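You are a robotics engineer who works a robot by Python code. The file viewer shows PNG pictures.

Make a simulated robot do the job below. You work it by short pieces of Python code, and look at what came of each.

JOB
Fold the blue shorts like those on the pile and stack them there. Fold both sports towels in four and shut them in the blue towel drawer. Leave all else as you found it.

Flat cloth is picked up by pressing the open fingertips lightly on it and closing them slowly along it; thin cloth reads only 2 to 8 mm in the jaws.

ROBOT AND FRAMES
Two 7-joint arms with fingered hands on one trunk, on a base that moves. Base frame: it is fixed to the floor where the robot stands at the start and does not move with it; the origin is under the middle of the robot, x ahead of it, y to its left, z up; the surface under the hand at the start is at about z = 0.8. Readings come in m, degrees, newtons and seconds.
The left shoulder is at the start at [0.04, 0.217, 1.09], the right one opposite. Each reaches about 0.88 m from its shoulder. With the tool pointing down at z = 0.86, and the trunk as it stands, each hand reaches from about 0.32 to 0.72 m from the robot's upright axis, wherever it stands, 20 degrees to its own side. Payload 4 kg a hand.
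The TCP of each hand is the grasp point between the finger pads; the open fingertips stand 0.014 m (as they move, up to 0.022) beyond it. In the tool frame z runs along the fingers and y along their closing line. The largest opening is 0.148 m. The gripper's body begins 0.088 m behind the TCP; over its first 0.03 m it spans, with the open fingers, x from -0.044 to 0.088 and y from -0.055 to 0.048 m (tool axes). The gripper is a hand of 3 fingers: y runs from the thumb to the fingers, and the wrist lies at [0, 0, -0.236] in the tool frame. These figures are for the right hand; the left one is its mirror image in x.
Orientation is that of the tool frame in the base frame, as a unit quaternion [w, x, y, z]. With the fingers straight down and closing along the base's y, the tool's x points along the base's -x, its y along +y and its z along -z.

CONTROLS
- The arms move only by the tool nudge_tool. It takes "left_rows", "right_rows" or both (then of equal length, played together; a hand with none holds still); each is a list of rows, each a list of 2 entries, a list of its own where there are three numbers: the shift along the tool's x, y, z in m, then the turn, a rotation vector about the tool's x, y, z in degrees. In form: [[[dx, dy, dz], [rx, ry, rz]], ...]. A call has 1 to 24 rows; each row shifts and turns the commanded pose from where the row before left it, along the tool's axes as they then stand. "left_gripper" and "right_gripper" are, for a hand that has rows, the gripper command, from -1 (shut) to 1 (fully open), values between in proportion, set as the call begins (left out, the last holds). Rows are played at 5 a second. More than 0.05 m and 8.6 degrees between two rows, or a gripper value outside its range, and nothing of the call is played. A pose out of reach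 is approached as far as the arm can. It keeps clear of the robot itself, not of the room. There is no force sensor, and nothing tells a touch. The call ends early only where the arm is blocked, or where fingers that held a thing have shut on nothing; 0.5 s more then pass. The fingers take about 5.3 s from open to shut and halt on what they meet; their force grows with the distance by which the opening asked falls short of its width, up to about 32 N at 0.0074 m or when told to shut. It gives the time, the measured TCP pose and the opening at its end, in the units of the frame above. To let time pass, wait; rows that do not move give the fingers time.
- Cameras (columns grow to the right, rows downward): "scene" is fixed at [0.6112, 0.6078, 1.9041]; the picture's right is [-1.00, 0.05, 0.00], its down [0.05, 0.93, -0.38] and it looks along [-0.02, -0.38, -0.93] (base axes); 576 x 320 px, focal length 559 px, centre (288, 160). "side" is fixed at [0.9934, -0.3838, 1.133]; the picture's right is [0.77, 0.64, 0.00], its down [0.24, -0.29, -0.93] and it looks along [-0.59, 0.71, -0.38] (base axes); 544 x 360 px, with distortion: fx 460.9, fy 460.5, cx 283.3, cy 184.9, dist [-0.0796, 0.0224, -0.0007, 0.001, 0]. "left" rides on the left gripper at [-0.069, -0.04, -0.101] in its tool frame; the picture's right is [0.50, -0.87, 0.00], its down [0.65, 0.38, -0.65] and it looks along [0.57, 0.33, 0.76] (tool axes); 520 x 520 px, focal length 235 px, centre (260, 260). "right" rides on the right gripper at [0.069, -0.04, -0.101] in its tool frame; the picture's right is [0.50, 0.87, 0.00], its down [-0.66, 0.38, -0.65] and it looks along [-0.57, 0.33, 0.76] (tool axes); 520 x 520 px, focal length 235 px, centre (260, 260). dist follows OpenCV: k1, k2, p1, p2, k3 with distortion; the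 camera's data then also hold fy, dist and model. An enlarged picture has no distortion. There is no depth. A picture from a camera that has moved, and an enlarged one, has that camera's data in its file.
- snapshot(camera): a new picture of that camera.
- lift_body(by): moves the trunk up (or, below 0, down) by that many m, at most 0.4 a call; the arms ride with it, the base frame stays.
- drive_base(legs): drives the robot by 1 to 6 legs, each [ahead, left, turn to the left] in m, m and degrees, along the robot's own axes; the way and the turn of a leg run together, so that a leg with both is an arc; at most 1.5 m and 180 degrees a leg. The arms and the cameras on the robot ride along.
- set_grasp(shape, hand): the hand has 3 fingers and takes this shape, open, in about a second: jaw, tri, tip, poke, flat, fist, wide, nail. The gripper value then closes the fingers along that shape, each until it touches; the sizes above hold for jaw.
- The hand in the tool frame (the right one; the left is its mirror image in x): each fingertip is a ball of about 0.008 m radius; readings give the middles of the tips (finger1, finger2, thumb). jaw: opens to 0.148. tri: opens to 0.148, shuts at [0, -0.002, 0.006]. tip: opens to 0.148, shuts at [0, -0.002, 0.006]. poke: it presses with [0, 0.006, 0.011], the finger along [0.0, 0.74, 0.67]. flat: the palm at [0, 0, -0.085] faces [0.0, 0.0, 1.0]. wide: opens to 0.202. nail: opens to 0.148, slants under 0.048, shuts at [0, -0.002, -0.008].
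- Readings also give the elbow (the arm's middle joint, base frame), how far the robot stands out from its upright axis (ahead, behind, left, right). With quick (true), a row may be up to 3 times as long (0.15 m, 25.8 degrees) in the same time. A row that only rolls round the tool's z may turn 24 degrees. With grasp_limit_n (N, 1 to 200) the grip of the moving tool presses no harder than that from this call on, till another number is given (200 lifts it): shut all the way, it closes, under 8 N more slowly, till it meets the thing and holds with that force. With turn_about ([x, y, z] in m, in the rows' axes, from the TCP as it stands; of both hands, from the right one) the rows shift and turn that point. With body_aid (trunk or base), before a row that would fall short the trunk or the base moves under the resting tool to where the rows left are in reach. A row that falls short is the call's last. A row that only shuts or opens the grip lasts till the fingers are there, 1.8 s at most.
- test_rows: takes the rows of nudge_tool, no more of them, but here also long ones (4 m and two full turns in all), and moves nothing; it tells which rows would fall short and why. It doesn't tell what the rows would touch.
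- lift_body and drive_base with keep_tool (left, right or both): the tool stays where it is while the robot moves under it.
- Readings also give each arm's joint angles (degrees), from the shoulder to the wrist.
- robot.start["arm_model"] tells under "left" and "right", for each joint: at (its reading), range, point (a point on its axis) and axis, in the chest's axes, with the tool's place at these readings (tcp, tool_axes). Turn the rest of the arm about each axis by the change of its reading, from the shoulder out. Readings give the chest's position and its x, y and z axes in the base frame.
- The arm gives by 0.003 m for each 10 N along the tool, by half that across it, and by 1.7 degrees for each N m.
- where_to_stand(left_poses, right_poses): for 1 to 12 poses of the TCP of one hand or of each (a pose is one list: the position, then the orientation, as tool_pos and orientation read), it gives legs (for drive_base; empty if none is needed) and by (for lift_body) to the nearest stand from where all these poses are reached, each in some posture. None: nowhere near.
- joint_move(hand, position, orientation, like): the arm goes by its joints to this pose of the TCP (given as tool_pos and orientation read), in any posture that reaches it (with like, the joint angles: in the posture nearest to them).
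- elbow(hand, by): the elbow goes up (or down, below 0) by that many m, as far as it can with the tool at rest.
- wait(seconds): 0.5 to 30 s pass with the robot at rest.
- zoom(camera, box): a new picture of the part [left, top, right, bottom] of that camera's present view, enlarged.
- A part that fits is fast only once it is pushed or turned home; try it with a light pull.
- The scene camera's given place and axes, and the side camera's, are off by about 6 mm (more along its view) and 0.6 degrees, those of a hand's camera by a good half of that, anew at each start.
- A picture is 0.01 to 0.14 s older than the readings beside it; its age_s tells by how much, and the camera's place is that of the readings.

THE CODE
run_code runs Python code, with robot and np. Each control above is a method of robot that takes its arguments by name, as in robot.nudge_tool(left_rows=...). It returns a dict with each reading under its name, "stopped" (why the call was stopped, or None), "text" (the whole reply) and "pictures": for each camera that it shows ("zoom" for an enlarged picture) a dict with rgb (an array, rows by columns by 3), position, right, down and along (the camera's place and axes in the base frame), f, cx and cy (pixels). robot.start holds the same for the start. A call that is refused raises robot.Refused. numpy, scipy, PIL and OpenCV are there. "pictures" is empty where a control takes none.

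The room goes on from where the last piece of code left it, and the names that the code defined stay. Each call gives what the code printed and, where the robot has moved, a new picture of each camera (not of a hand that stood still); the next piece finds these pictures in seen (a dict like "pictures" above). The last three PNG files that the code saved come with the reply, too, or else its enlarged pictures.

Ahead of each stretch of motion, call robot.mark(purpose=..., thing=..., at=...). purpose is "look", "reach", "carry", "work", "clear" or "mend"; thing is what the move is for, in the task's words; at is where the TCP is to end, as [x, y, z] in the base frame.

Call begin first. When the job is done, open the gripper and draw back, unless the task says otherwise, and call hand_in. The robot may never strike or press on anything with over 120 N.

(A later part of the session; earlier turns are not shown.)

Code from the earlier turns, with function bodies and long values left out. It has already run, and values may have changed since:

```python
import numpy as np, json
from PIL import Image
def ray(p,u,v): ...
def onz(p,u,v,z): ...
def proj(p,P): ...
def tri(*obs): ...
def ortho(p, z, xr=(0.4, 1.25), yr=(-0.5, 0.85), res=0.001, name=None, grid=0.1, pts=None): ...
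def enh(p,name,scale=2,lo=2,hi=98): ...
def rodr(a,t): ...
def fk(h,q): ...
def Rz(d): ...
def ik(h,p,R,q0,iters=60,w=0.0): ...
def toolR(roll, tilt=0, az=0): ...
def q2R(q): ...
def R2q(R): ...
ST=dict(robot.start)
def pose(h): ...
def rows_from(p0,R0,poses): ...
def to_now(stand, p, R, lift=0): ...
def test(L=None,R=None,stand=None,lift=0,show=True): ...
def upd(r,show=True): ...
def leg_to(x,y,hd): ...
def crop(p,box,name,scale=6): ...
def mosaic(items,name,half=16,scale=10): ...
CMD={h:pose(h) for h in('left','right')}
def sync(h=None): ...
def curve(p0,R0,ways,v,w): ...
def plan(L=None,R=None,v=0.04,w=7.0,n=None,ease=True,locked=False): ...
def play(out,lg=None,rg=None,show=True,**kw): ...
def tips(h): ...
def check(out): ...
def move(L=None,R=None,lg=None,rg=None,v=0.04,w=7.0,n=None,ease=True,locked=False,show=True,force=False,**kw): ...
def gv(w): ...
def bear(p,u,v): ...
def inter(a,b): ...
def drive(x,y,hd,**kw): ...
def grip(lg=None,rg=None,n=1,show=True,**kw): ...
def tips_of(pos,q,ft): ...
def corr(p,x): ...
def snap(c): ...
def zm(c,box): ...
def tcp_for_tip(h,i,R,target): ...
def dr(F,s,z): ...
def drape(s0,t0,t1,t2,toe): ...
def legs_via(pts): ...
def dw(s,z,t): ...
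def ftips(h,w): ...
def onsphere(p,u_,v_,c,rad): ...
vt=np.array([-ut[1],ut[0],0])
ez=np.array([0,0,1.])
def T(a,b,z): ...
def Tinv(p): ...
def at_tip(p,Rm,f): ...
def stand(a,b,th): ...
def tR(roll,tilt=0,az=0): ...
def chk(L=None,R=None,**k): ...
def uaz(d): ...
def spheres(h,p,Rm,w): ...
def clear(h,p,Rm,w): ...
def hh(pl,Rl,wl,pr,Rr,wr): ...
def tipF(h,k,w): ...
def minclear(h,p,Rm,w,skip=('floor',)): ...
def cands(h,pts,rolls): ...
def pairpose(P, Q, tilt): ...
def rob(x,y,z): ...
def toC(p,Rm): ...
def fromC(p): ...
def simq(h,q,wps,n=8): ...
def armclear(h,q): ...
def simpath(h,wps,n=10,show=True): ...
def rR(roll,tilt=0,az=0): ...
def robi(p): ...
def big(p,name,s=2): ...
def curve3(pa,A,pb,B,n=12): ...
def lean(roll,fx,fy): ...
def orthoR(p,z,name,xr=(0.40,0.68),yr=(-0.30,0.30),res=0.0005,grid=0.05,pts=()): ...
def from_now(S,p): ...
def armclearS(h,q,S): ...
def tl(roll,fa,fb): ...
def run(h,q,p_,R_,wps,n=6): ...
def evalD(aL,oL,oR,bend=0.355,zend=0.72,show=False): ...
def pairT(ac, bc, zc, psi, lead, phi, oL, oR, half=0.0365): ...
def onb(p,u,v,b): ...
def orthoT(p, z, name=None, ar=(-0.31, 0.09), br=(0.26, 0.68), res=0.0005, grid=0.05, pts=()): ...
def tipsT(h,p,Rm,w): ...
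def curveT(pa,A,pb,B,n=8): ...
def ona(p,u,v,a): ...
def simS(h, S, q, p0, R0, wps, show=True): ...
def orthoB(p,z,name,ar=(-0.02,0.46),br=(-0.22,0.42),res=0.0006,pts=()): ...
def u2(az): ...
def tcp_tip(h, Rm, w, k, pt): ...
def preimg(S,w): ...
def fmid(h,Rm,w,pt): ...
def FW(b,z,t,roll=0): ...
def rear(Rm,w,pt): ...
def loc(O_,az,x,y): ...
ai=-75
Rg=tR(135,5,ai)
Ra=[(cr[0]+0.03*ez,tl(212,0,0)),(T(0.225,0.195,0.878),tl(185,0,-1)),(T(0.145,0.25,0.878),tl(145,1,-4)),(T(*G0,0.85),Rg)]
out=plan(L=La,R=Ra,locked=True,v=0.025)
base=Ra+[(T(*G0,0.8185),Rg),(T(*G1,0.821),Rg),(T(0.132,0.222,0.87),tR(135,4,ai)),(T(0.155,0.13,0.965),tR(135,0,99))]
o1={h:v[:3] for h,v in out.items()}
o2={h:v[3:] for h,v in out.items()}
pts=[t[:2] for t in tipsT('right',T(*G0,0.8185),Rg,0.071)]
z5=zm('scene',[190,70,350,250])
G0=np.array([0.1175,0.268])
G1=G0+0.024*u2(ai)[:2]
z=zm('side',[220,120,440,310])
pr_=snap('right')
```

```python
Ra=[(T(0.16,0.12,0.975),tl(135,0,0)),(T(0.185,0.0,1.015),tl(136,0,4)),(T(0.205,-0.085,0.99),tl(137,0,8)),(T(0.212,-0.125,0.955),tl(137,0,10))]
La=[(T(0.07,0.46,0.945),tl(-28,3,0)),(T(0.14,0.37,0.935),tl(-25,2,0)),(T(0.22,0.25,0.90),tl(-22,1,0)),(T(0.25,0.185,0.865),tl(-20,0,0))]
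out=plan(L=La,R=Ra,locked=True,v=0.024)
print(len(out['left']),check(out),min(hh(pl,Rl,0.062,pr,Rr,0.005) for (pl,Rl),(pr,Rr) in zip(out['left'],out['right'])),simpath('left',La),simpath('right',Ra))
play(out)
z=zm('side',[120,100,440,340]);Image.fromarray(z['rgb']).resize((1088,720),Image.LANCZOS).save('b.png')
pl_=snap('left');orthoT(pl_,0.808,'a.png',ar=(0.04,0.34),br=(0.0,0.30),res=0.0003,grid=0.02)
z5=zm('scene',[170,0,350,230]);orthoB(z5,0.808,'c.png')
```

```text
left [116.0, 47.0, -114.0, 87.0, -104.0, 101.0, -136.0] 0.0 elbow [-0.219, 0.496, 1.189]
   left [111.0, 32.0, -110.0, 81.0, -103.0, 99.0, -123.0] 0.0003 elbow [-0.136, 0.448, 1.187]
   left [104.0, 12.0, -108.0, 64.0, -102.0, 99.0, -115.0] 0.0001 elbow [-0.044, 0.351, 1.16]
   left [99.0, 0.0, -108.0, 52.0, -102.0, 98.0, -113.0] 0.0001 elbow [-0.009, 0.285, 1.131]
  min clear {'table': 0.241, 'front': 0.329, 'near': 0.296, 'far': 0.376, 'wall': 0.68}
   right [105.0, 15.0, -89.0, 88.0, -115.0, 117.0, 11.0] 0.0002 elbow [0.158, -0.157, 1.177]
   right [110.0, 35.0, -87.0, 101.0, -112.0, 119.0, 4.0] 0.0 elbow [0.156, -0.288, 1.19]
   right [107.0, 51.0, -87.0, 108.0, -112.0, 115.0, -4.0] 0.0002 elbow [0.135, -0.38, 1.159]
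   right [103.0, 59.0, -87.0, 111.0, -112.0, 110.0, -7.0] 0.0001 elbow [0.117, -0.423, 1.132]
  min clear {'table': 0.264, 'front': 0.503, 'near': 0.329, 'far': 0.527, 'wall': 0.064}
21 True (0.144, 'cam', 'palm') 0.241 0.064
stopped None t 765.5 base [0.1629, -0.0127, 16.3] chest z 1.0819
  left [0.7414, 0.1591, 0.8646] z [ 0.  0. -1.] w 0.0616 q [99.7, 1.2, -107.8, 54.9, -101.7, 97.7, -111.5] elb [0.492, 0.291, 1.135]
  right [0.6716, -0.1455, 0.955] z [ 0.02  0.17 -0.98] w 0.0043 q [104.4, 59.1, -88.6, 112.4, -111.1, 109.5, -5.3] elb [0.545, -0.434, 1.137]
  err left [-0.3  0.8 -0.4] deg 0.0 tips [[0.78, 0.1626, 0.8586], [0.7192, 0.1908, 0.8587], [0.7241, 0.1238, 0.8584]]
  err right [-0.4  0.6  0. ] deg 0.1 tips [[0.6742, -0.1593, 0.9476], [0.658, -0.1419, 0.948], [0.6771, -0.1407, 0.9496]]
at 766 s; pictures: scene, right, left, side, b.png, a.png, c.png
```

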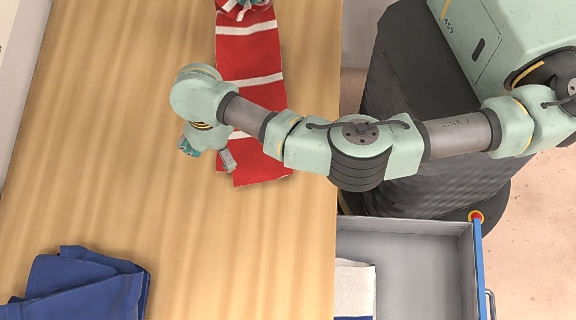

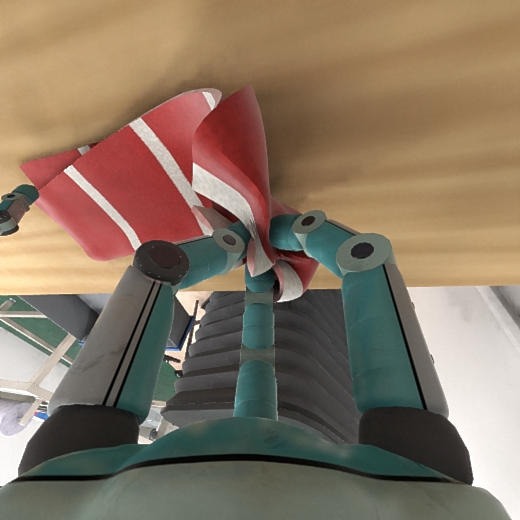

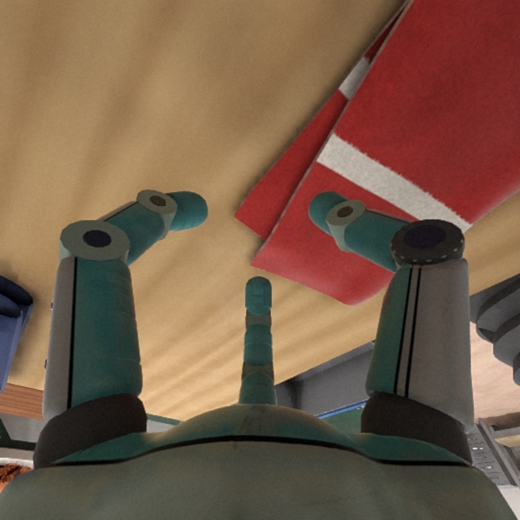

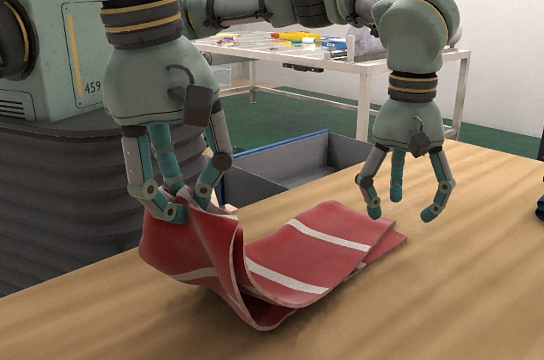

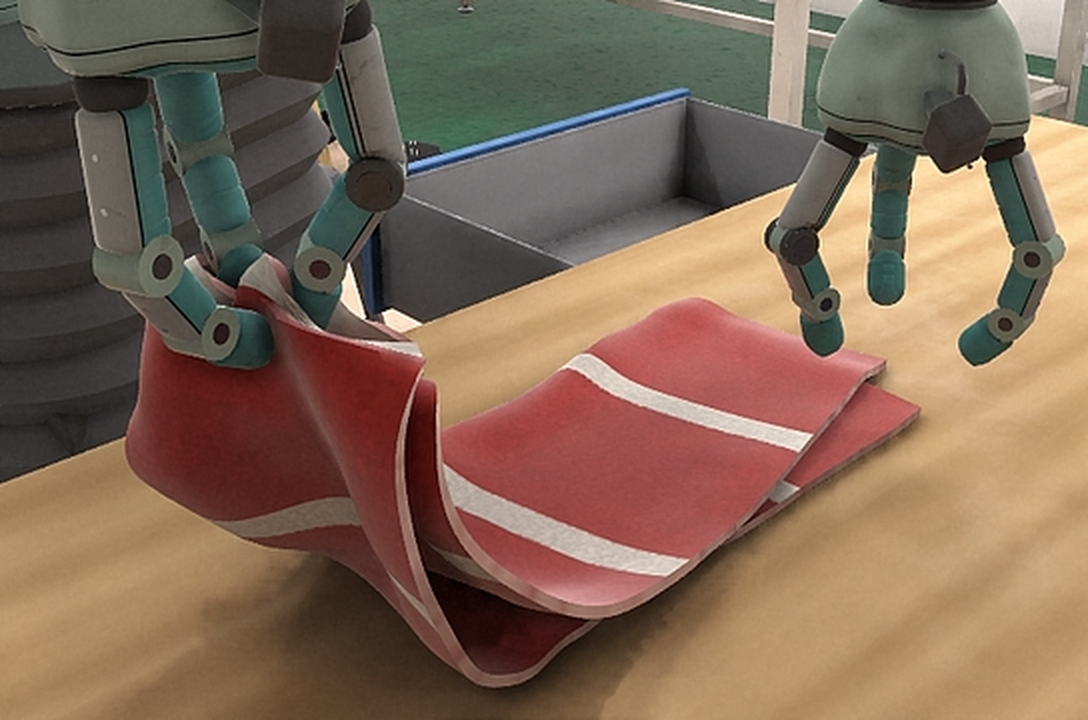

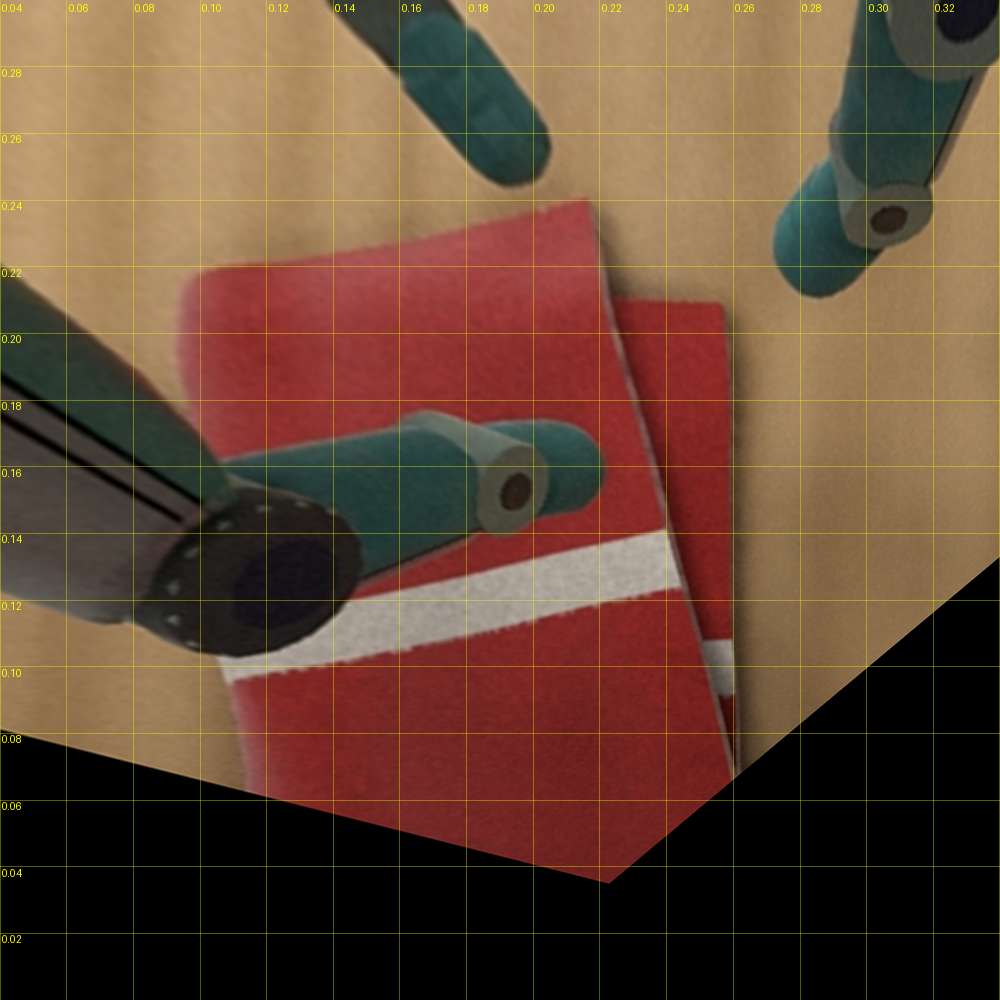

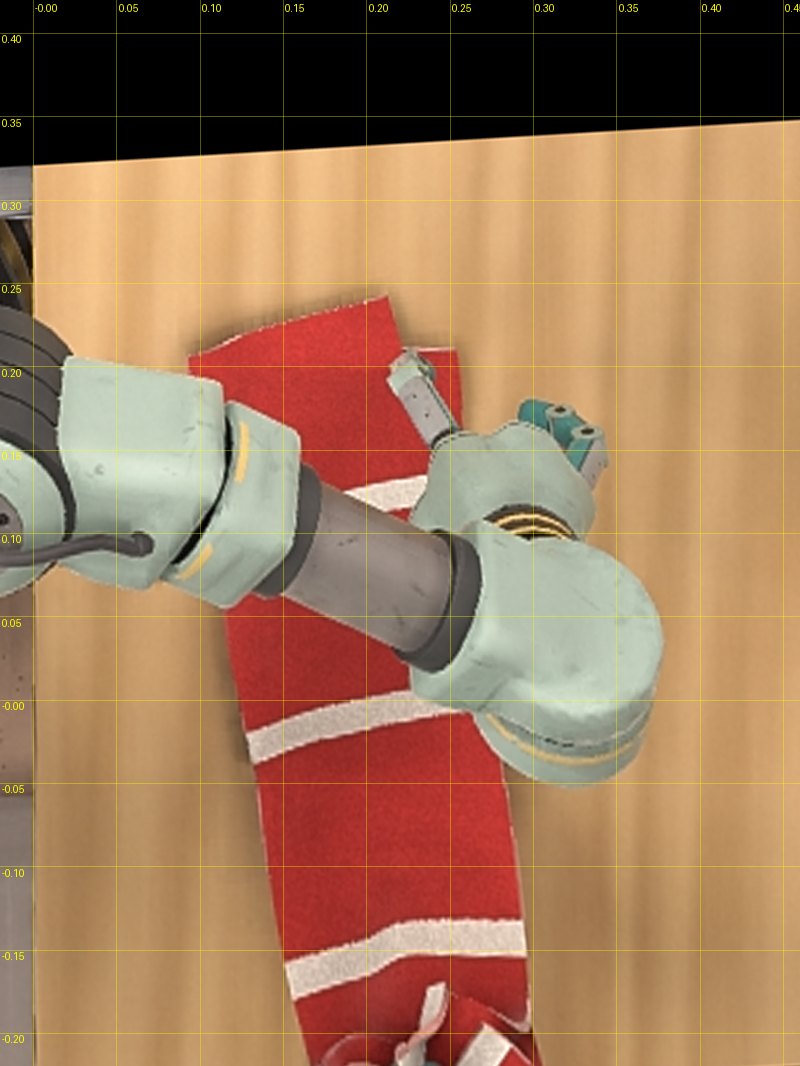

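```python
def two(P1,P2,w):
    P1=np.array(P1);P2=np.array(P2);d=P1-P2;az=np.degrees(np.arctan2(d[1],d[0]))-90
    return (P1+P2)/2+(w/2+0.008)/2*u2(az)[:2],az
c_,az_=two((0.2435,0.199),(0.2515,0.132),0.0616);print(c_,az_)
LP=(T(*c_,0.8183),tl(az_-30,0,0));print(tipsT('left',*LP,0.0616))
c2=c_+0.13*u2(100)[:2]
L2=[(T(*(c_+0.03*u2(100)[:2]),0.8183),tl(az_-27,0,0)),(T(*(c_+0.08*u2(100)[:2]),0.8183),tl(az_-24,0,0)),(T(*c2,0.8183),tl(az_-22,0,0))]
R2=[(T(0.211,-0.118,0.935),tl(137,0,11)),(T(0.21,-0.11,0.89),tl(137,0,14)),(T(0.21,-0.108,0.862),tl(137,0,16))]
print(simpath('left',[LP]+L2),simpath('right',R2))
robot.mark(purpose='work',thing='straighten the red sports towel',at=[float(x) for x in L2[-1][0]])
move(L=[(T(*c_,0.838),LP[1]),LP],v=0.014,show=False)
move(L=L2,R=R2,locked=True,v=0.012)
z=zm('side',[140,120,460,340]);Image.fromarray(z['rgb']).resize((1088,720),Image.LANCZOS).save('b.png')
pl_=snap('left');orthoT(pl_,0.808,'a.png',ar=(0.04,0.34),br=(0.1,0.40),res=0.0003,grid=0.02)
z5=zm('scene',[170,0,350,260]);orthoB(z5,0.808,'c.png')
```

```text
[0.26676317 0.16780008] 6.809050179613408
[[0.2515, 0.1321, 0.8123], [0.2435, 0.1989, 0.8123], [0.3053, 0.1724, 0.8123]]
   left [94.0, -5.0, -109.0, 43.0, -102.0, 95.0, -118.0] 0.0001 elbow [0.004, 0.252, 1.096]
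   left [94.0, -1.0, -109.0, 46.0, -102.0, 95.0, -116.0] 0.0001 elbow [-0.003, 0.276, 1.098]
   left [94.0, 5.0, -109.0, 49.0, -102.0, 94.0, -116.0] 0.0001 elbow [-0.015, 0.31, 1.1]
   left [94.0, 9.0, -110.0, 49.0, -102.0, 94.0, -119.0] 0.0001 elbow [-0.028, 0.338, 1.101]
  min clear {'table': 0.194, 'front': 0.306, 'near': 0.262, 'far': 0.388, 'wall': 0.663}
   right [101.0, 59.0, -88.0, 113.0, -112.0, 106.0, -3.0] 0.0001 elbow [0.121, -0.424, 1.123]
   right [94.0, 60.0, -88.0, 115.0, -112.0, 97.0, 1.0] 0.0001 elbow [0.119, -0.43, 1.096]
   right [89.0, 61.0, -88.0, 115.0, -113.0, 91.0, 2.0] 0.0001 elbow [0.116, -0.436, 1.079]
  min clear {'table': 0.211, 'front': 0.674, 'near': 0.51, 'far': 0.833, 'wall': 0.051}
0.194 0.051
stopped None t 769.8 base [0.1629, -0.0127, 16.3] chest z 1.0889
  left [0.7467, 0.2696, 0.8181] z [-0.01  0.   -1.  ] w 0.0619 q [94.5, 9.8, -110.4, 50.6, -101.7, 93.1, -117.2] elb [0.478, 0.344, 1.108]
  right [0.6723, -0.128, 0.8616] z [ 0.03  0.27 -0.96] w 0.0043 q [88.4, 61.7, -87.5, 116.2, -113.7, 90.2, 2.8] elb [0.541, -0.445, 1.085]
  err left [-0.6  0.4 -0.2] deg 0.4 tips [[0.7849, 0.2762, 0.8119], [0.722, 0.2994, 0.8124], [0.7323, 0.233, 0.8119]]
  err right [ 0.5  1.  -0.4] deg 0.3 tips [[0.675, -0.1409, 0.8528], [0.6588, -0.1238, 0.8549], [0.6778, -0.1227, 0.8568]]
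at 770 s; pictures: scene, right, left, side, b.png, a.png, c.png
```

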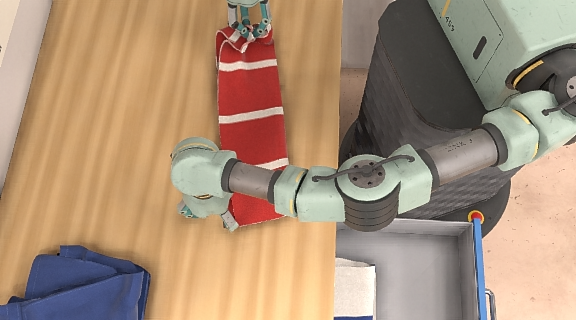

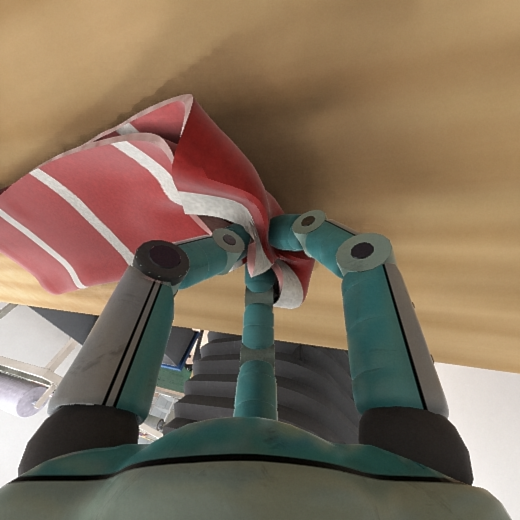

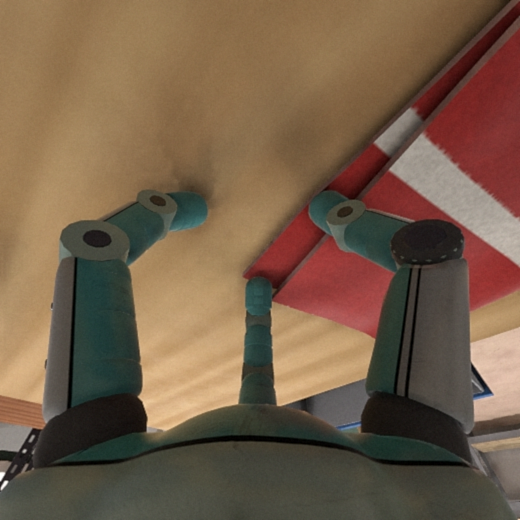

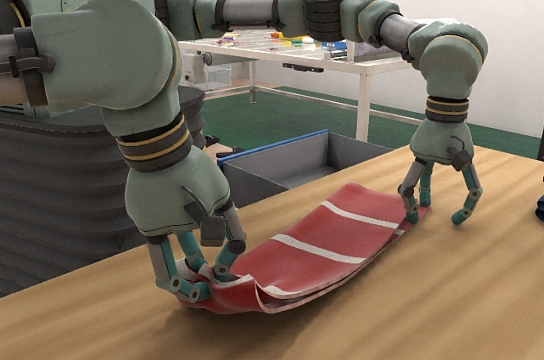

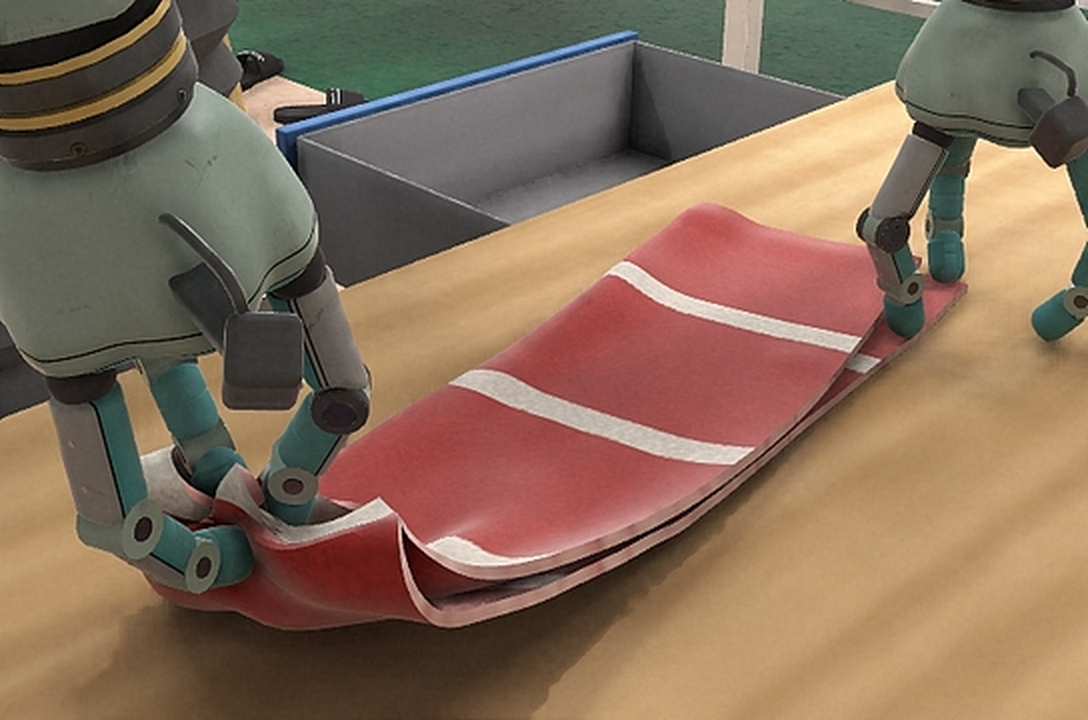

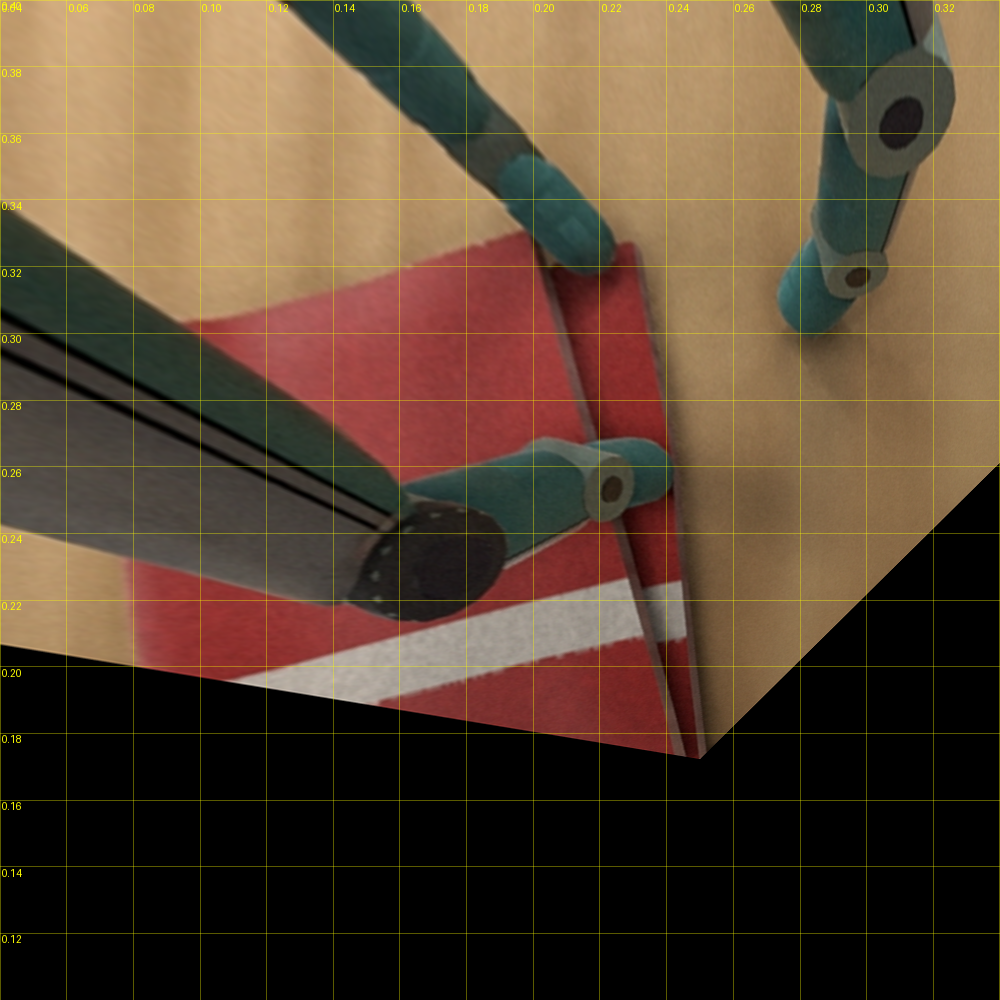

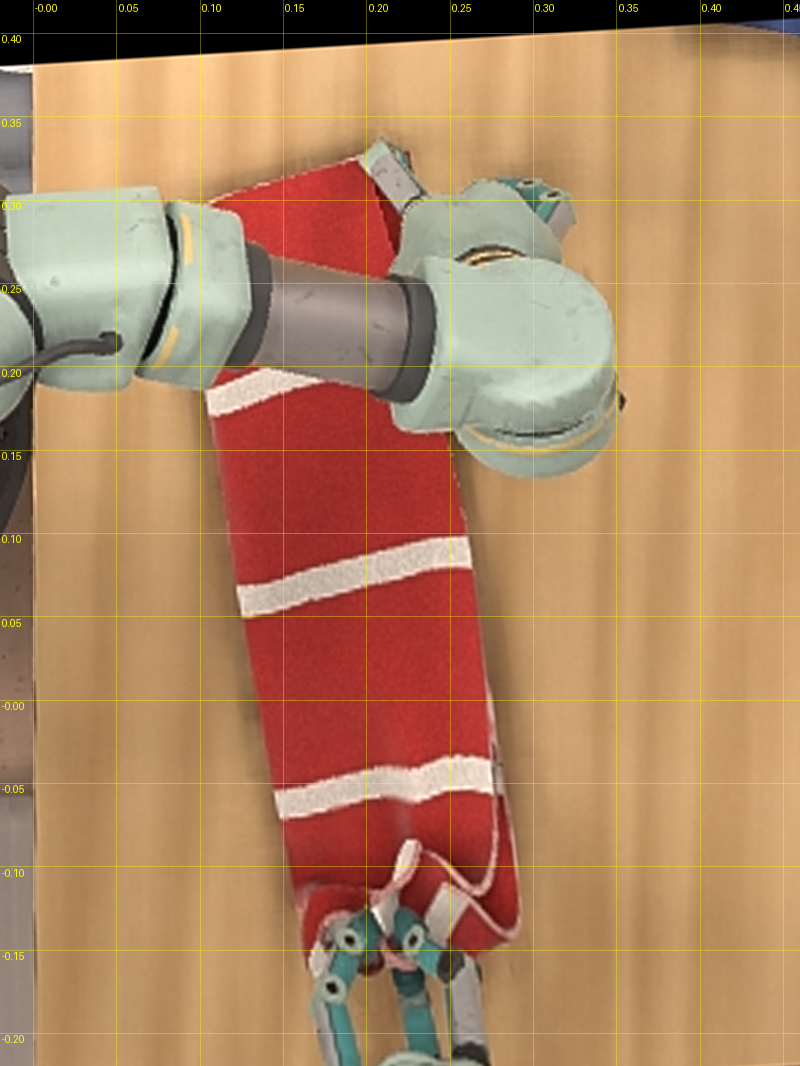

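```python
W1=[(T(0.212,-0.12,0.845),tl(137,0,16))]
W2=[(T(0.219,-0.165,0.84),tl(139,0,0))]
print(simpath('right',W1+W2))
robot.mark(purpose='work',thing='lay the red sports towel flat',at=[float(x) for x in W2[-1][0]])
move(R=W1,n=3,show=False)
move(R=W2,rg=gv(0.071),n=12,ease=False)
z=zm('side',[110,160,390,350]);Image.fromarray(z['rgb']).resize((1088,720),Image.LANCZOS).save('b.png')
pr_=snap('right');orthoT(pr_,0.81,'a.png',ar=(0.08,0.38),br=(-0.28,0.02),res=0.0003,grid=0.02)
Image.fromarray(pr_['rgb']).resize((1040,1040),Image.LANCZOS).save('c.png')
```

```text
right [86.0, 63.0, -88.0, 115.0, -114.0, 88.0, 1.0] 0.0 elbow [0.109, -0.445, 1.076]
   right [94.0, 59.0, -97.0, 113.0, -122.0, 103.0, -5.0] 0.0002 elbow [0.122, -0.426, 1.097]
  min clear {'table': 0.208, 'front': 0.669, 'near': 0.499, 'far': 0.823, 'wall': 0.042}
0.042
stopped None t 773.8 base [0.1629, -0.0127, 16.3] chest z 1.0889
  left [0.7467, 0.2702, 0.8184] z [ 0. -0. -1.] w 0.0605 q [94.5, 10.2, -110.2, 51.4, -101.9, 92.6, -116.6] elb [0.477, 0.347, 1.108]
  right [0.6752, -0.1861, 0.8405] z [ 0. -0. -1.] w 0.0716 q [93.5, 59.9, -96.7, 113.7, -122.7, 103.8, -5.3] elb [0.548, -0.437, 1.099]
  err right [0.3 0.5 0.5] deg 0.1 tips [[0.6852, -0.2288, 0.8348], [0.6337, -0.1732, 0.8347], [0.7074, -0.157, 0.8351]]
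at 774 s; pictures: scene, right, side, b.png, a.png, c.png
```

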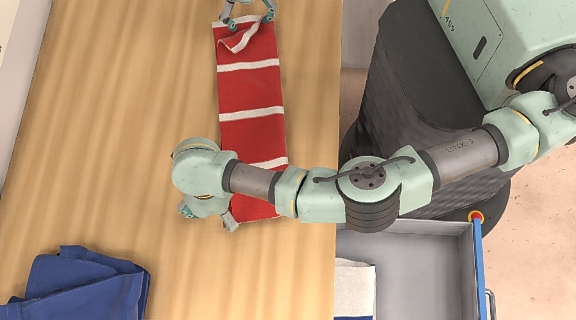

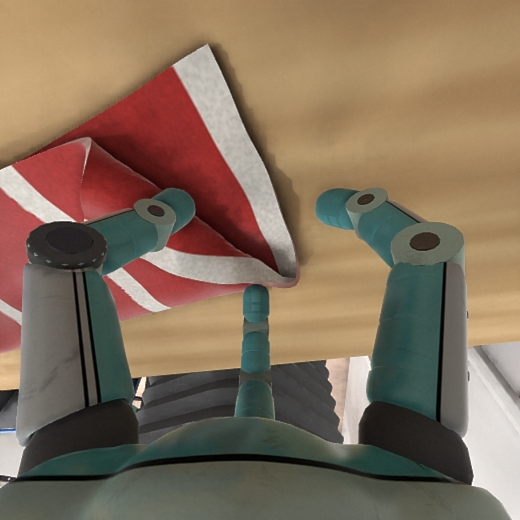

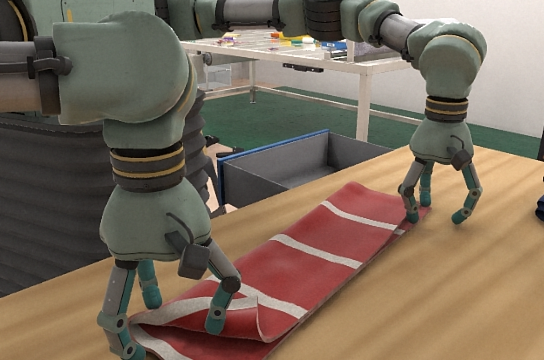

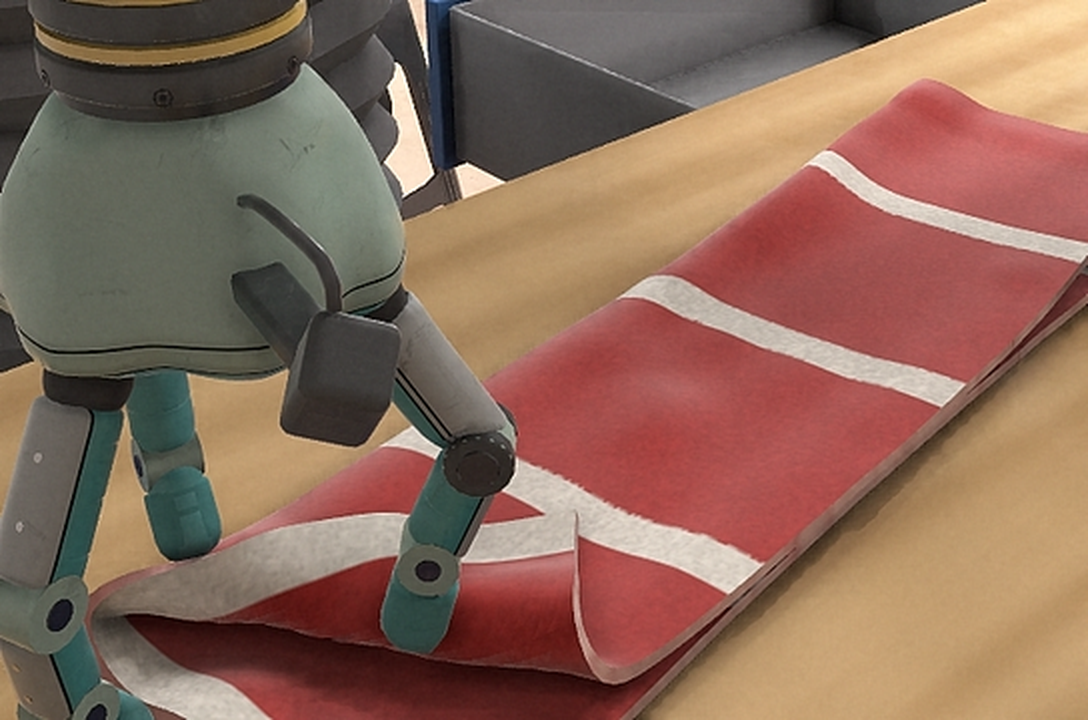

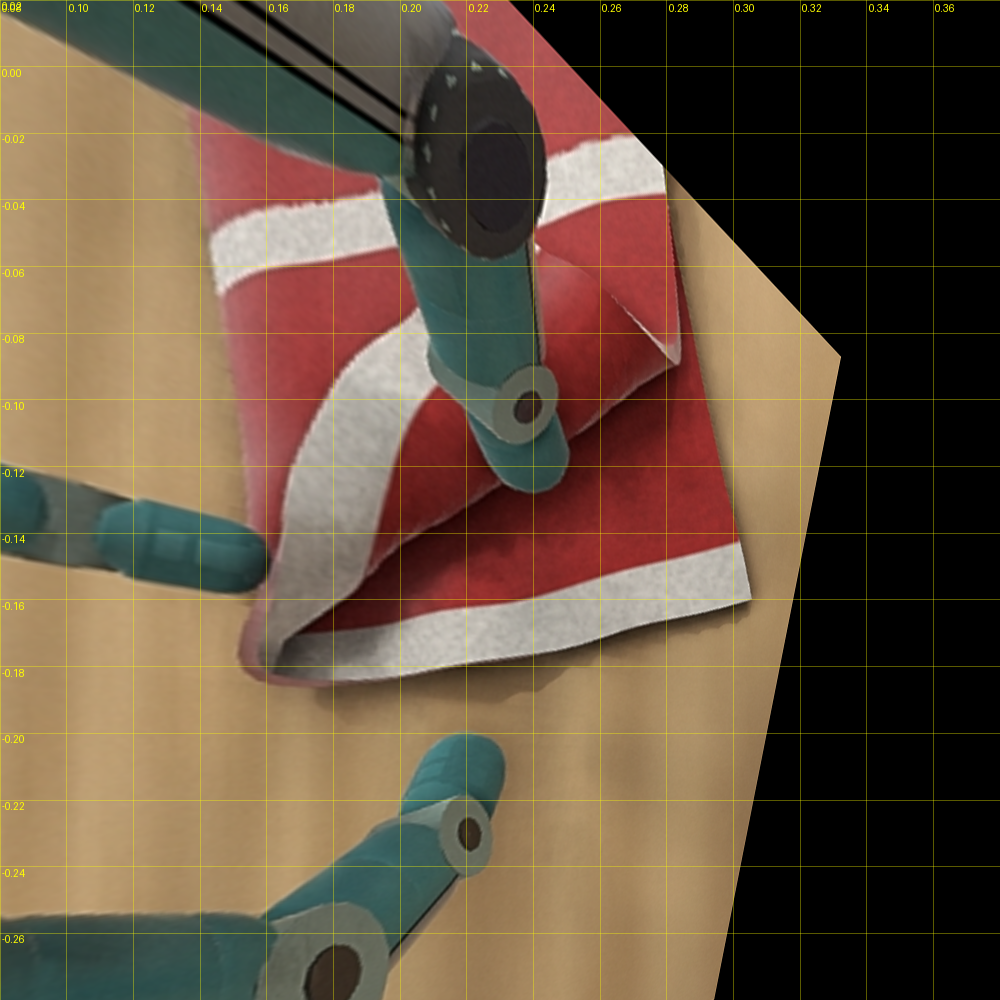

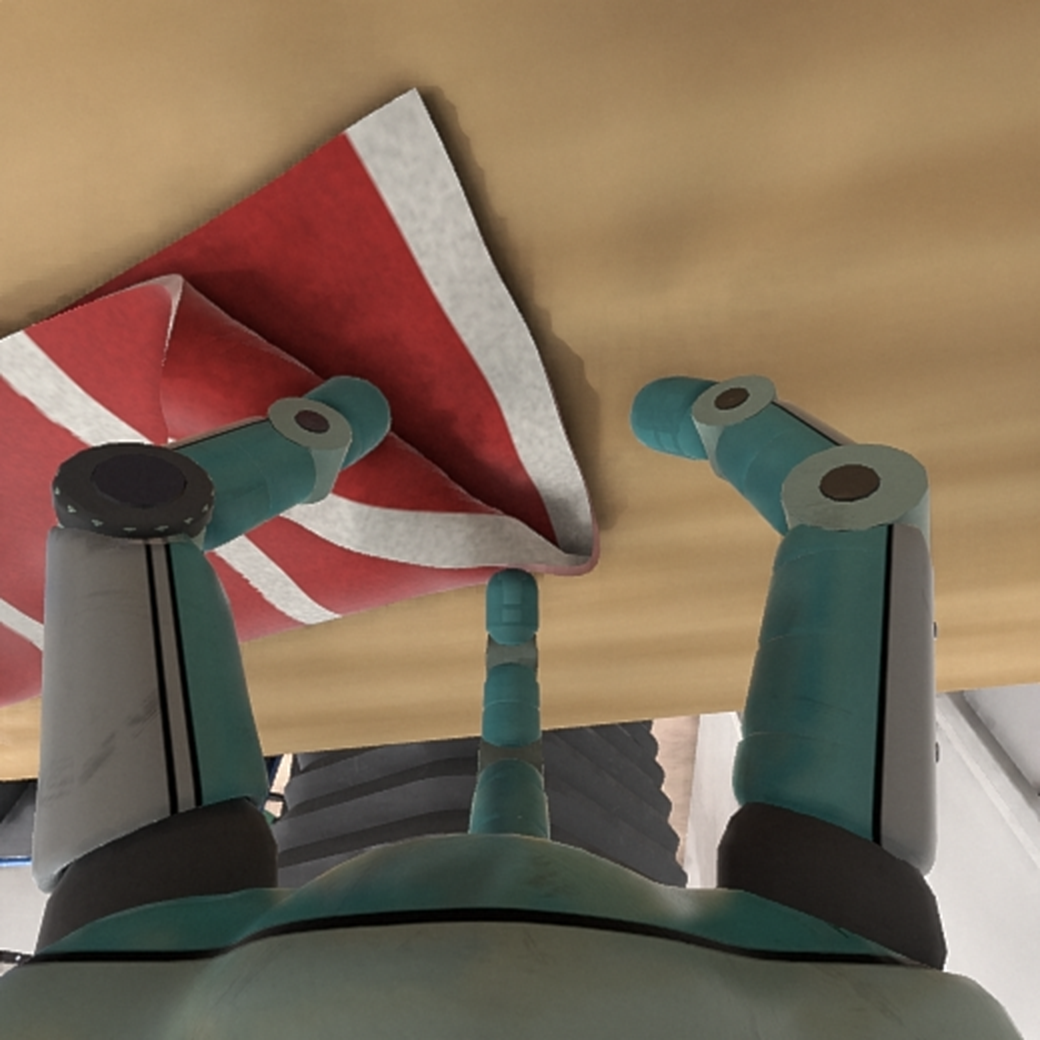

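```python
w=0.0716
def TH(pt,roll,t,az): 
    Rm=tR(roll,t,az);return (tcp_tip('right',Rm,w,0,pt),Rm)
cr=CMD['right']
ap=[(cr[0]+0.03*ez+0.005*vt,tl(146,0,-2)),TH((0.205,-0.055,0.868),185,18,-65),TH((0.212,-0.032,0.845),203,27,-65),TH((0.215,-0.038,0.825),205,28,-65)]
sw=[TH((0.228,-0.064,0.824),205,28,-65),TH((0.241,-0.09,0.828),205,28,-65),TH((0.252,-0.113,0.836),205,28,-65)]
for x in ap+sw: print(tipsT('right',*x,w),hh(*CMD['left'],0.062,*x,w))
print(simpath('right',ap+sw))
robot.mark(purpose='work',thing='smooth out the corner of the red sports towel',at=[float(x) for x in sw[-1][0]])
move(R=ap,v=0.022)
pr_=snap('right');Image.fromarray(pr_['rgb']).resize((1040,1040),Image.LANCZOS).save('c.png')
z=zm('side',[110,160,390,350]);Image.fromarray(z['rgb']).resize((1088,720),Image.LANCZOS).save('b.png')
```

```text
[[0.2435, -0.1239, 0.8627], [0.2382, -0.1996, 0.8654], [0.1753, -0.1572, 0.8639]] (0.314, 'cam', 'kn')
[[0.205, -0.055, 0.868], [0.247, -0.1138, 0.8911], [0.1719, -0.1216, 0.8831]] (0.216, 'cam', 'cam')
[[0.212, -0.032, 0.845], [0.2695, -0.071, 0.8754], [0.1998, -0.1009, 0.8742]] (0.153, 'cam', 'cam')
[[0.215, -0.038, 0.825], [0.2739, -0.0745, 0.8558], [0.2051, -0.1066, 0.8558]] (0.154, 'cam', 'cam')
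[[0.228, -0.064, 0.824], [0.2869, -0.1005, 0.8548], [0.2181, -0.1326, 0.8548]] (0.177, 'cam', 'cam')
[[0.241, -0.09, 0.828], [0.2999, -0.1265, 0.8588], [0.2311, -0.1586, 0.8588]] (0.201, 'cam', 'cam')
[[0.252, -0.113, 0.836], [0.3109, -0.1495, 0.8668], [0.2421, -0.1816, 0.8668]] (0.224, 'cam', 'cam')
   right [98.0, 57.0, -98.0, 112.0, -122.0, 108.0, -14.0] 0.0001 elbow [0.127, -0.416, 1.116]
   right [107.0, 38.0, -109.0, 112.0, -126.0, 115.0, -39.0] 0.0 elbow [0.163, -0.302, 1.168]
   right [107.0, 26.0, -117.0, 103.0, -126.0, 115.0, -56.0] 0.0003 elbow [0.168, -0.231, 1.176]
   right [105.0, 26.0, -118.0, 102.0, -128.0, 114.0, -57.0] 0.0 elbow [0.171, -0.229, 1.165]
   right [106.0, 29.0, -120.0, 103.0, -128.0, 112.0, -59.0] 0.0 elbow [0.17, -0.253, 1.165]
   right [107.0, 33.0, -121.0, 104.0, -129.0, 111.0, -62.0] 0.0 elbow [0.167, -0.277, 1.169]
   right [109.0, 36.0, -123.0, 104.0, -129.0, 111.0, -65.0] 0.0 elbow [0.162, -0.297, 1.175]
  min clear {'table': 0.198, 'front': 0.537, 'near': 0.339, 'far': 0.633, 'wall': 0.062}
0.062
stopped None t 777.1 base [0.1629, -0.0127, 16.3] chest z 1.0889
  left [0.7466, 0.2703, 0.8183] z [ 0. -0. -1.] w 0.0612 q [94.6, 10.2, -110.2, 51.7, -101.9, 92.6, -116.3] elb [0.477, 0.347, 1.109]
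  right [0.696, -0.0927, 0.8511] z [ 0.16 -0.45 -0.88] w 0.0716 q [105.9, 26.0, -118.5, 103.7, -127.6, 113.8, -56.4] elb [0.618, -0.244, 1.169]
  err right [0.3 1.1 0.2] deg 0.5 tips [[0.7391, -0.1007, 0.8563], [0.6677, -0.1258, 0.8563], [0.6847, -0.0589, 0.8258]]
at 777 s; pictures: scene, right, side, c.png, b.png
```

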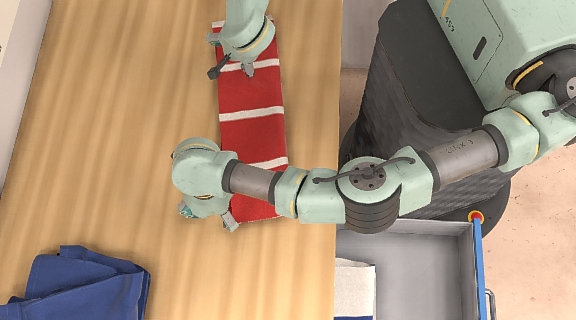

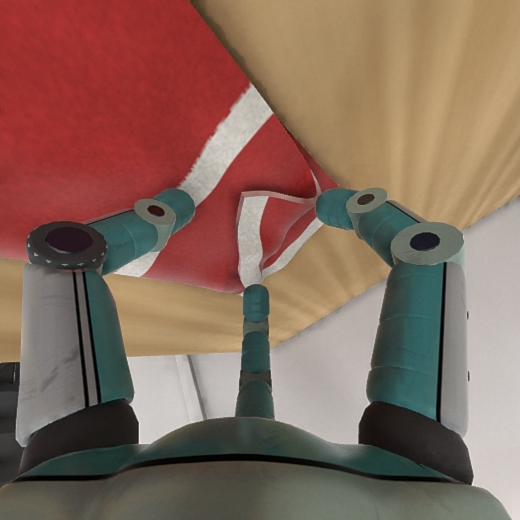

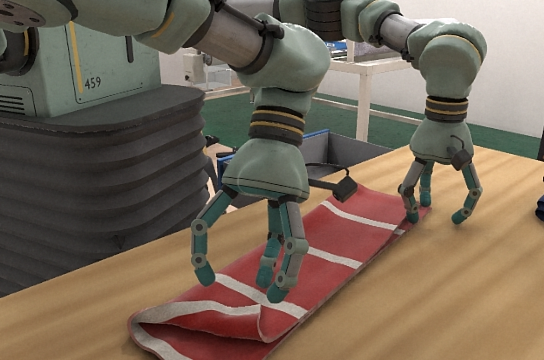

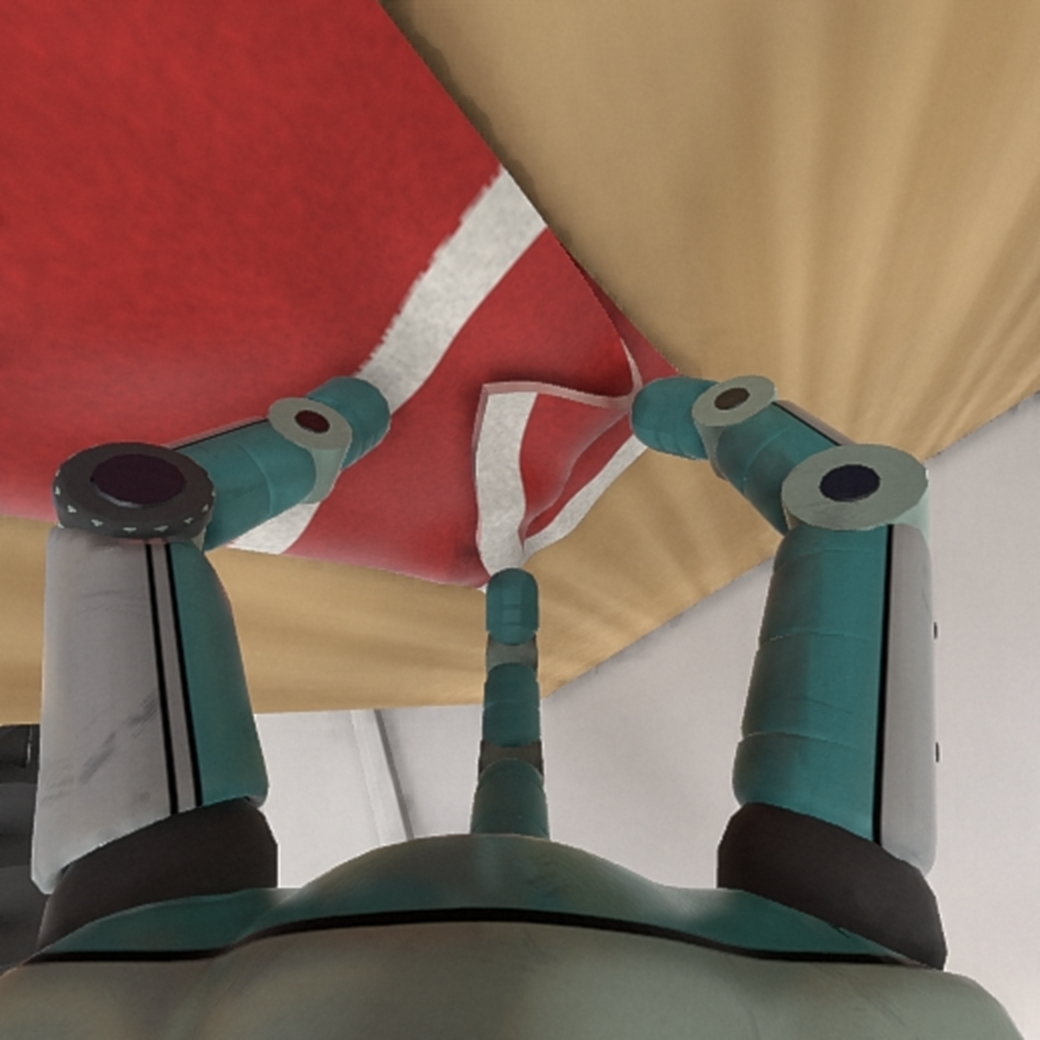

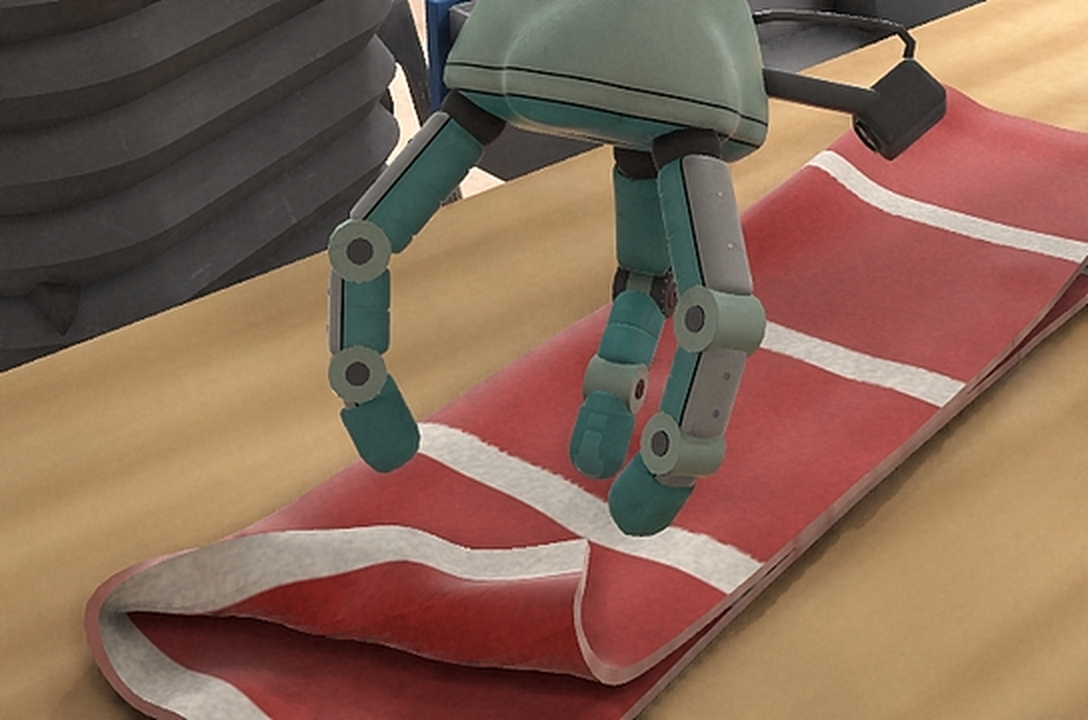

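```python
kx=z['rgb'].shape[1]/1088;ky=z['rgb'].shape[0]/720
X,e=tri((z,587*kx,541*ky),(pr_,487/2,389/2));print(Tinv(X).round(4),e)
X,e=tri((z,612*kx,683*ky),(pr_,637/2,398/2));print(Tinv(X).round(4),e)
X,e=tri((z,757*kx,562*ky),(pr_,503/2,166/2));print('stripe edge',Tinv(X).round(4),e)
for zz in (0.815,0.82,0.825,0.83): print(zz,Tinv(onz(z,470*kx,550*ky,zz)).round(3),Tinv(onz(z,400*kx,527*ky,zz)).round(3),Tinv(onz(pr_,478/2,455/2,zz)).round(3),Tinv(onz(pr_,478/2,520/2,zz)).round(3))
```

```text
[ 0.2391 -0.0624  0.8191] [0.0006200115626270287, 0.0006200115626269667]
[ 0.2809 -0.0997  0.8223] [0.007848721671670382, 0.00784872167167048]
stripe edge [ 0.2736 -0.0249  0.8109] [0.001507207373776797, 0.0015072073737767786]
0.815 [ 0.214 -0.087  0.815] [ 0.19  -0.095  0.815] [ 0.22  -0.086  0.815] [ 0.198 -0.118  0.815]
0.82 [ 0.219 -0.091  0.82 ] [ 0.196 -0.099  0.82 ] [ 0.222 -0.081  0.82 ] [ 0.2   -0.111  0.82 ]
0.825 [ 0.224 -0.094  0.825] [ 0.202 -0.103  0.825] [ 0.224 -0.075  0.825] [ 0.203 -0.103  0.825]
0.83 [ 0.23  -0.098  0.83 ] [ 0.208 -0.106  0.83 ] [ 0.226 -0.069  0.83 ] [ 0.206 -0.096  0.83 ]
at 777 s; pictures: none, as the robot has not moved
```

```python
sw=[TH((0.219,-0.052,0.8215),205,28,-65),TH((0.229,-0.073,0.8213),205,28,-65),TH((0.239,-0.093,0.825),205,28,-65),TH((0.249,-0.112,0.834),205,28,-65),TH((0.256,-0.126,0.84),205,28,-65)]
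move(R=sw,v=0.008)
pr_=snap('right');orthoT(pr_,0.81,'a.png',ar=(0.08,0.38),br=(-0.28,0.02),res=0.0003,grid=0.02)
z=zm('side',[110,160,390,350]);Image.fromarray(z['rgb']).resize((1088,720),Image.LANCZOS).save('b.png')
```

```text
stopped None t 780.3 base [0.1629, -0.0127, 16.3] chest z 1.0889
  left [0.7466, 0.2702, 0.8184] z [ 0. -0. -1.] w 0.0608 q [94.6, 10.2, -110.2, 51.6, -101.9, 92.6, -116.5] elb [0.477, 0.347, 1.108]
  right [0.7276, -0.1844, 0.8662] z [ 0.16 -0.45 -0.88] w 0.0716 q [111.2, 38.2, -124.1, 105.5, -129.1, 110.2, -65.3] elb [0.597, -0.323, 1.183]
  err right [0.2 1.1 0.3] deg 0.3 tips [[0.7707, -0.1925, 0.8715], [0.6992, -0.2174, 0.8713], [0.7164, -0.1505, 0.8409]]
at 780 s; pictures: scene, right, side, a.png, b.png
```

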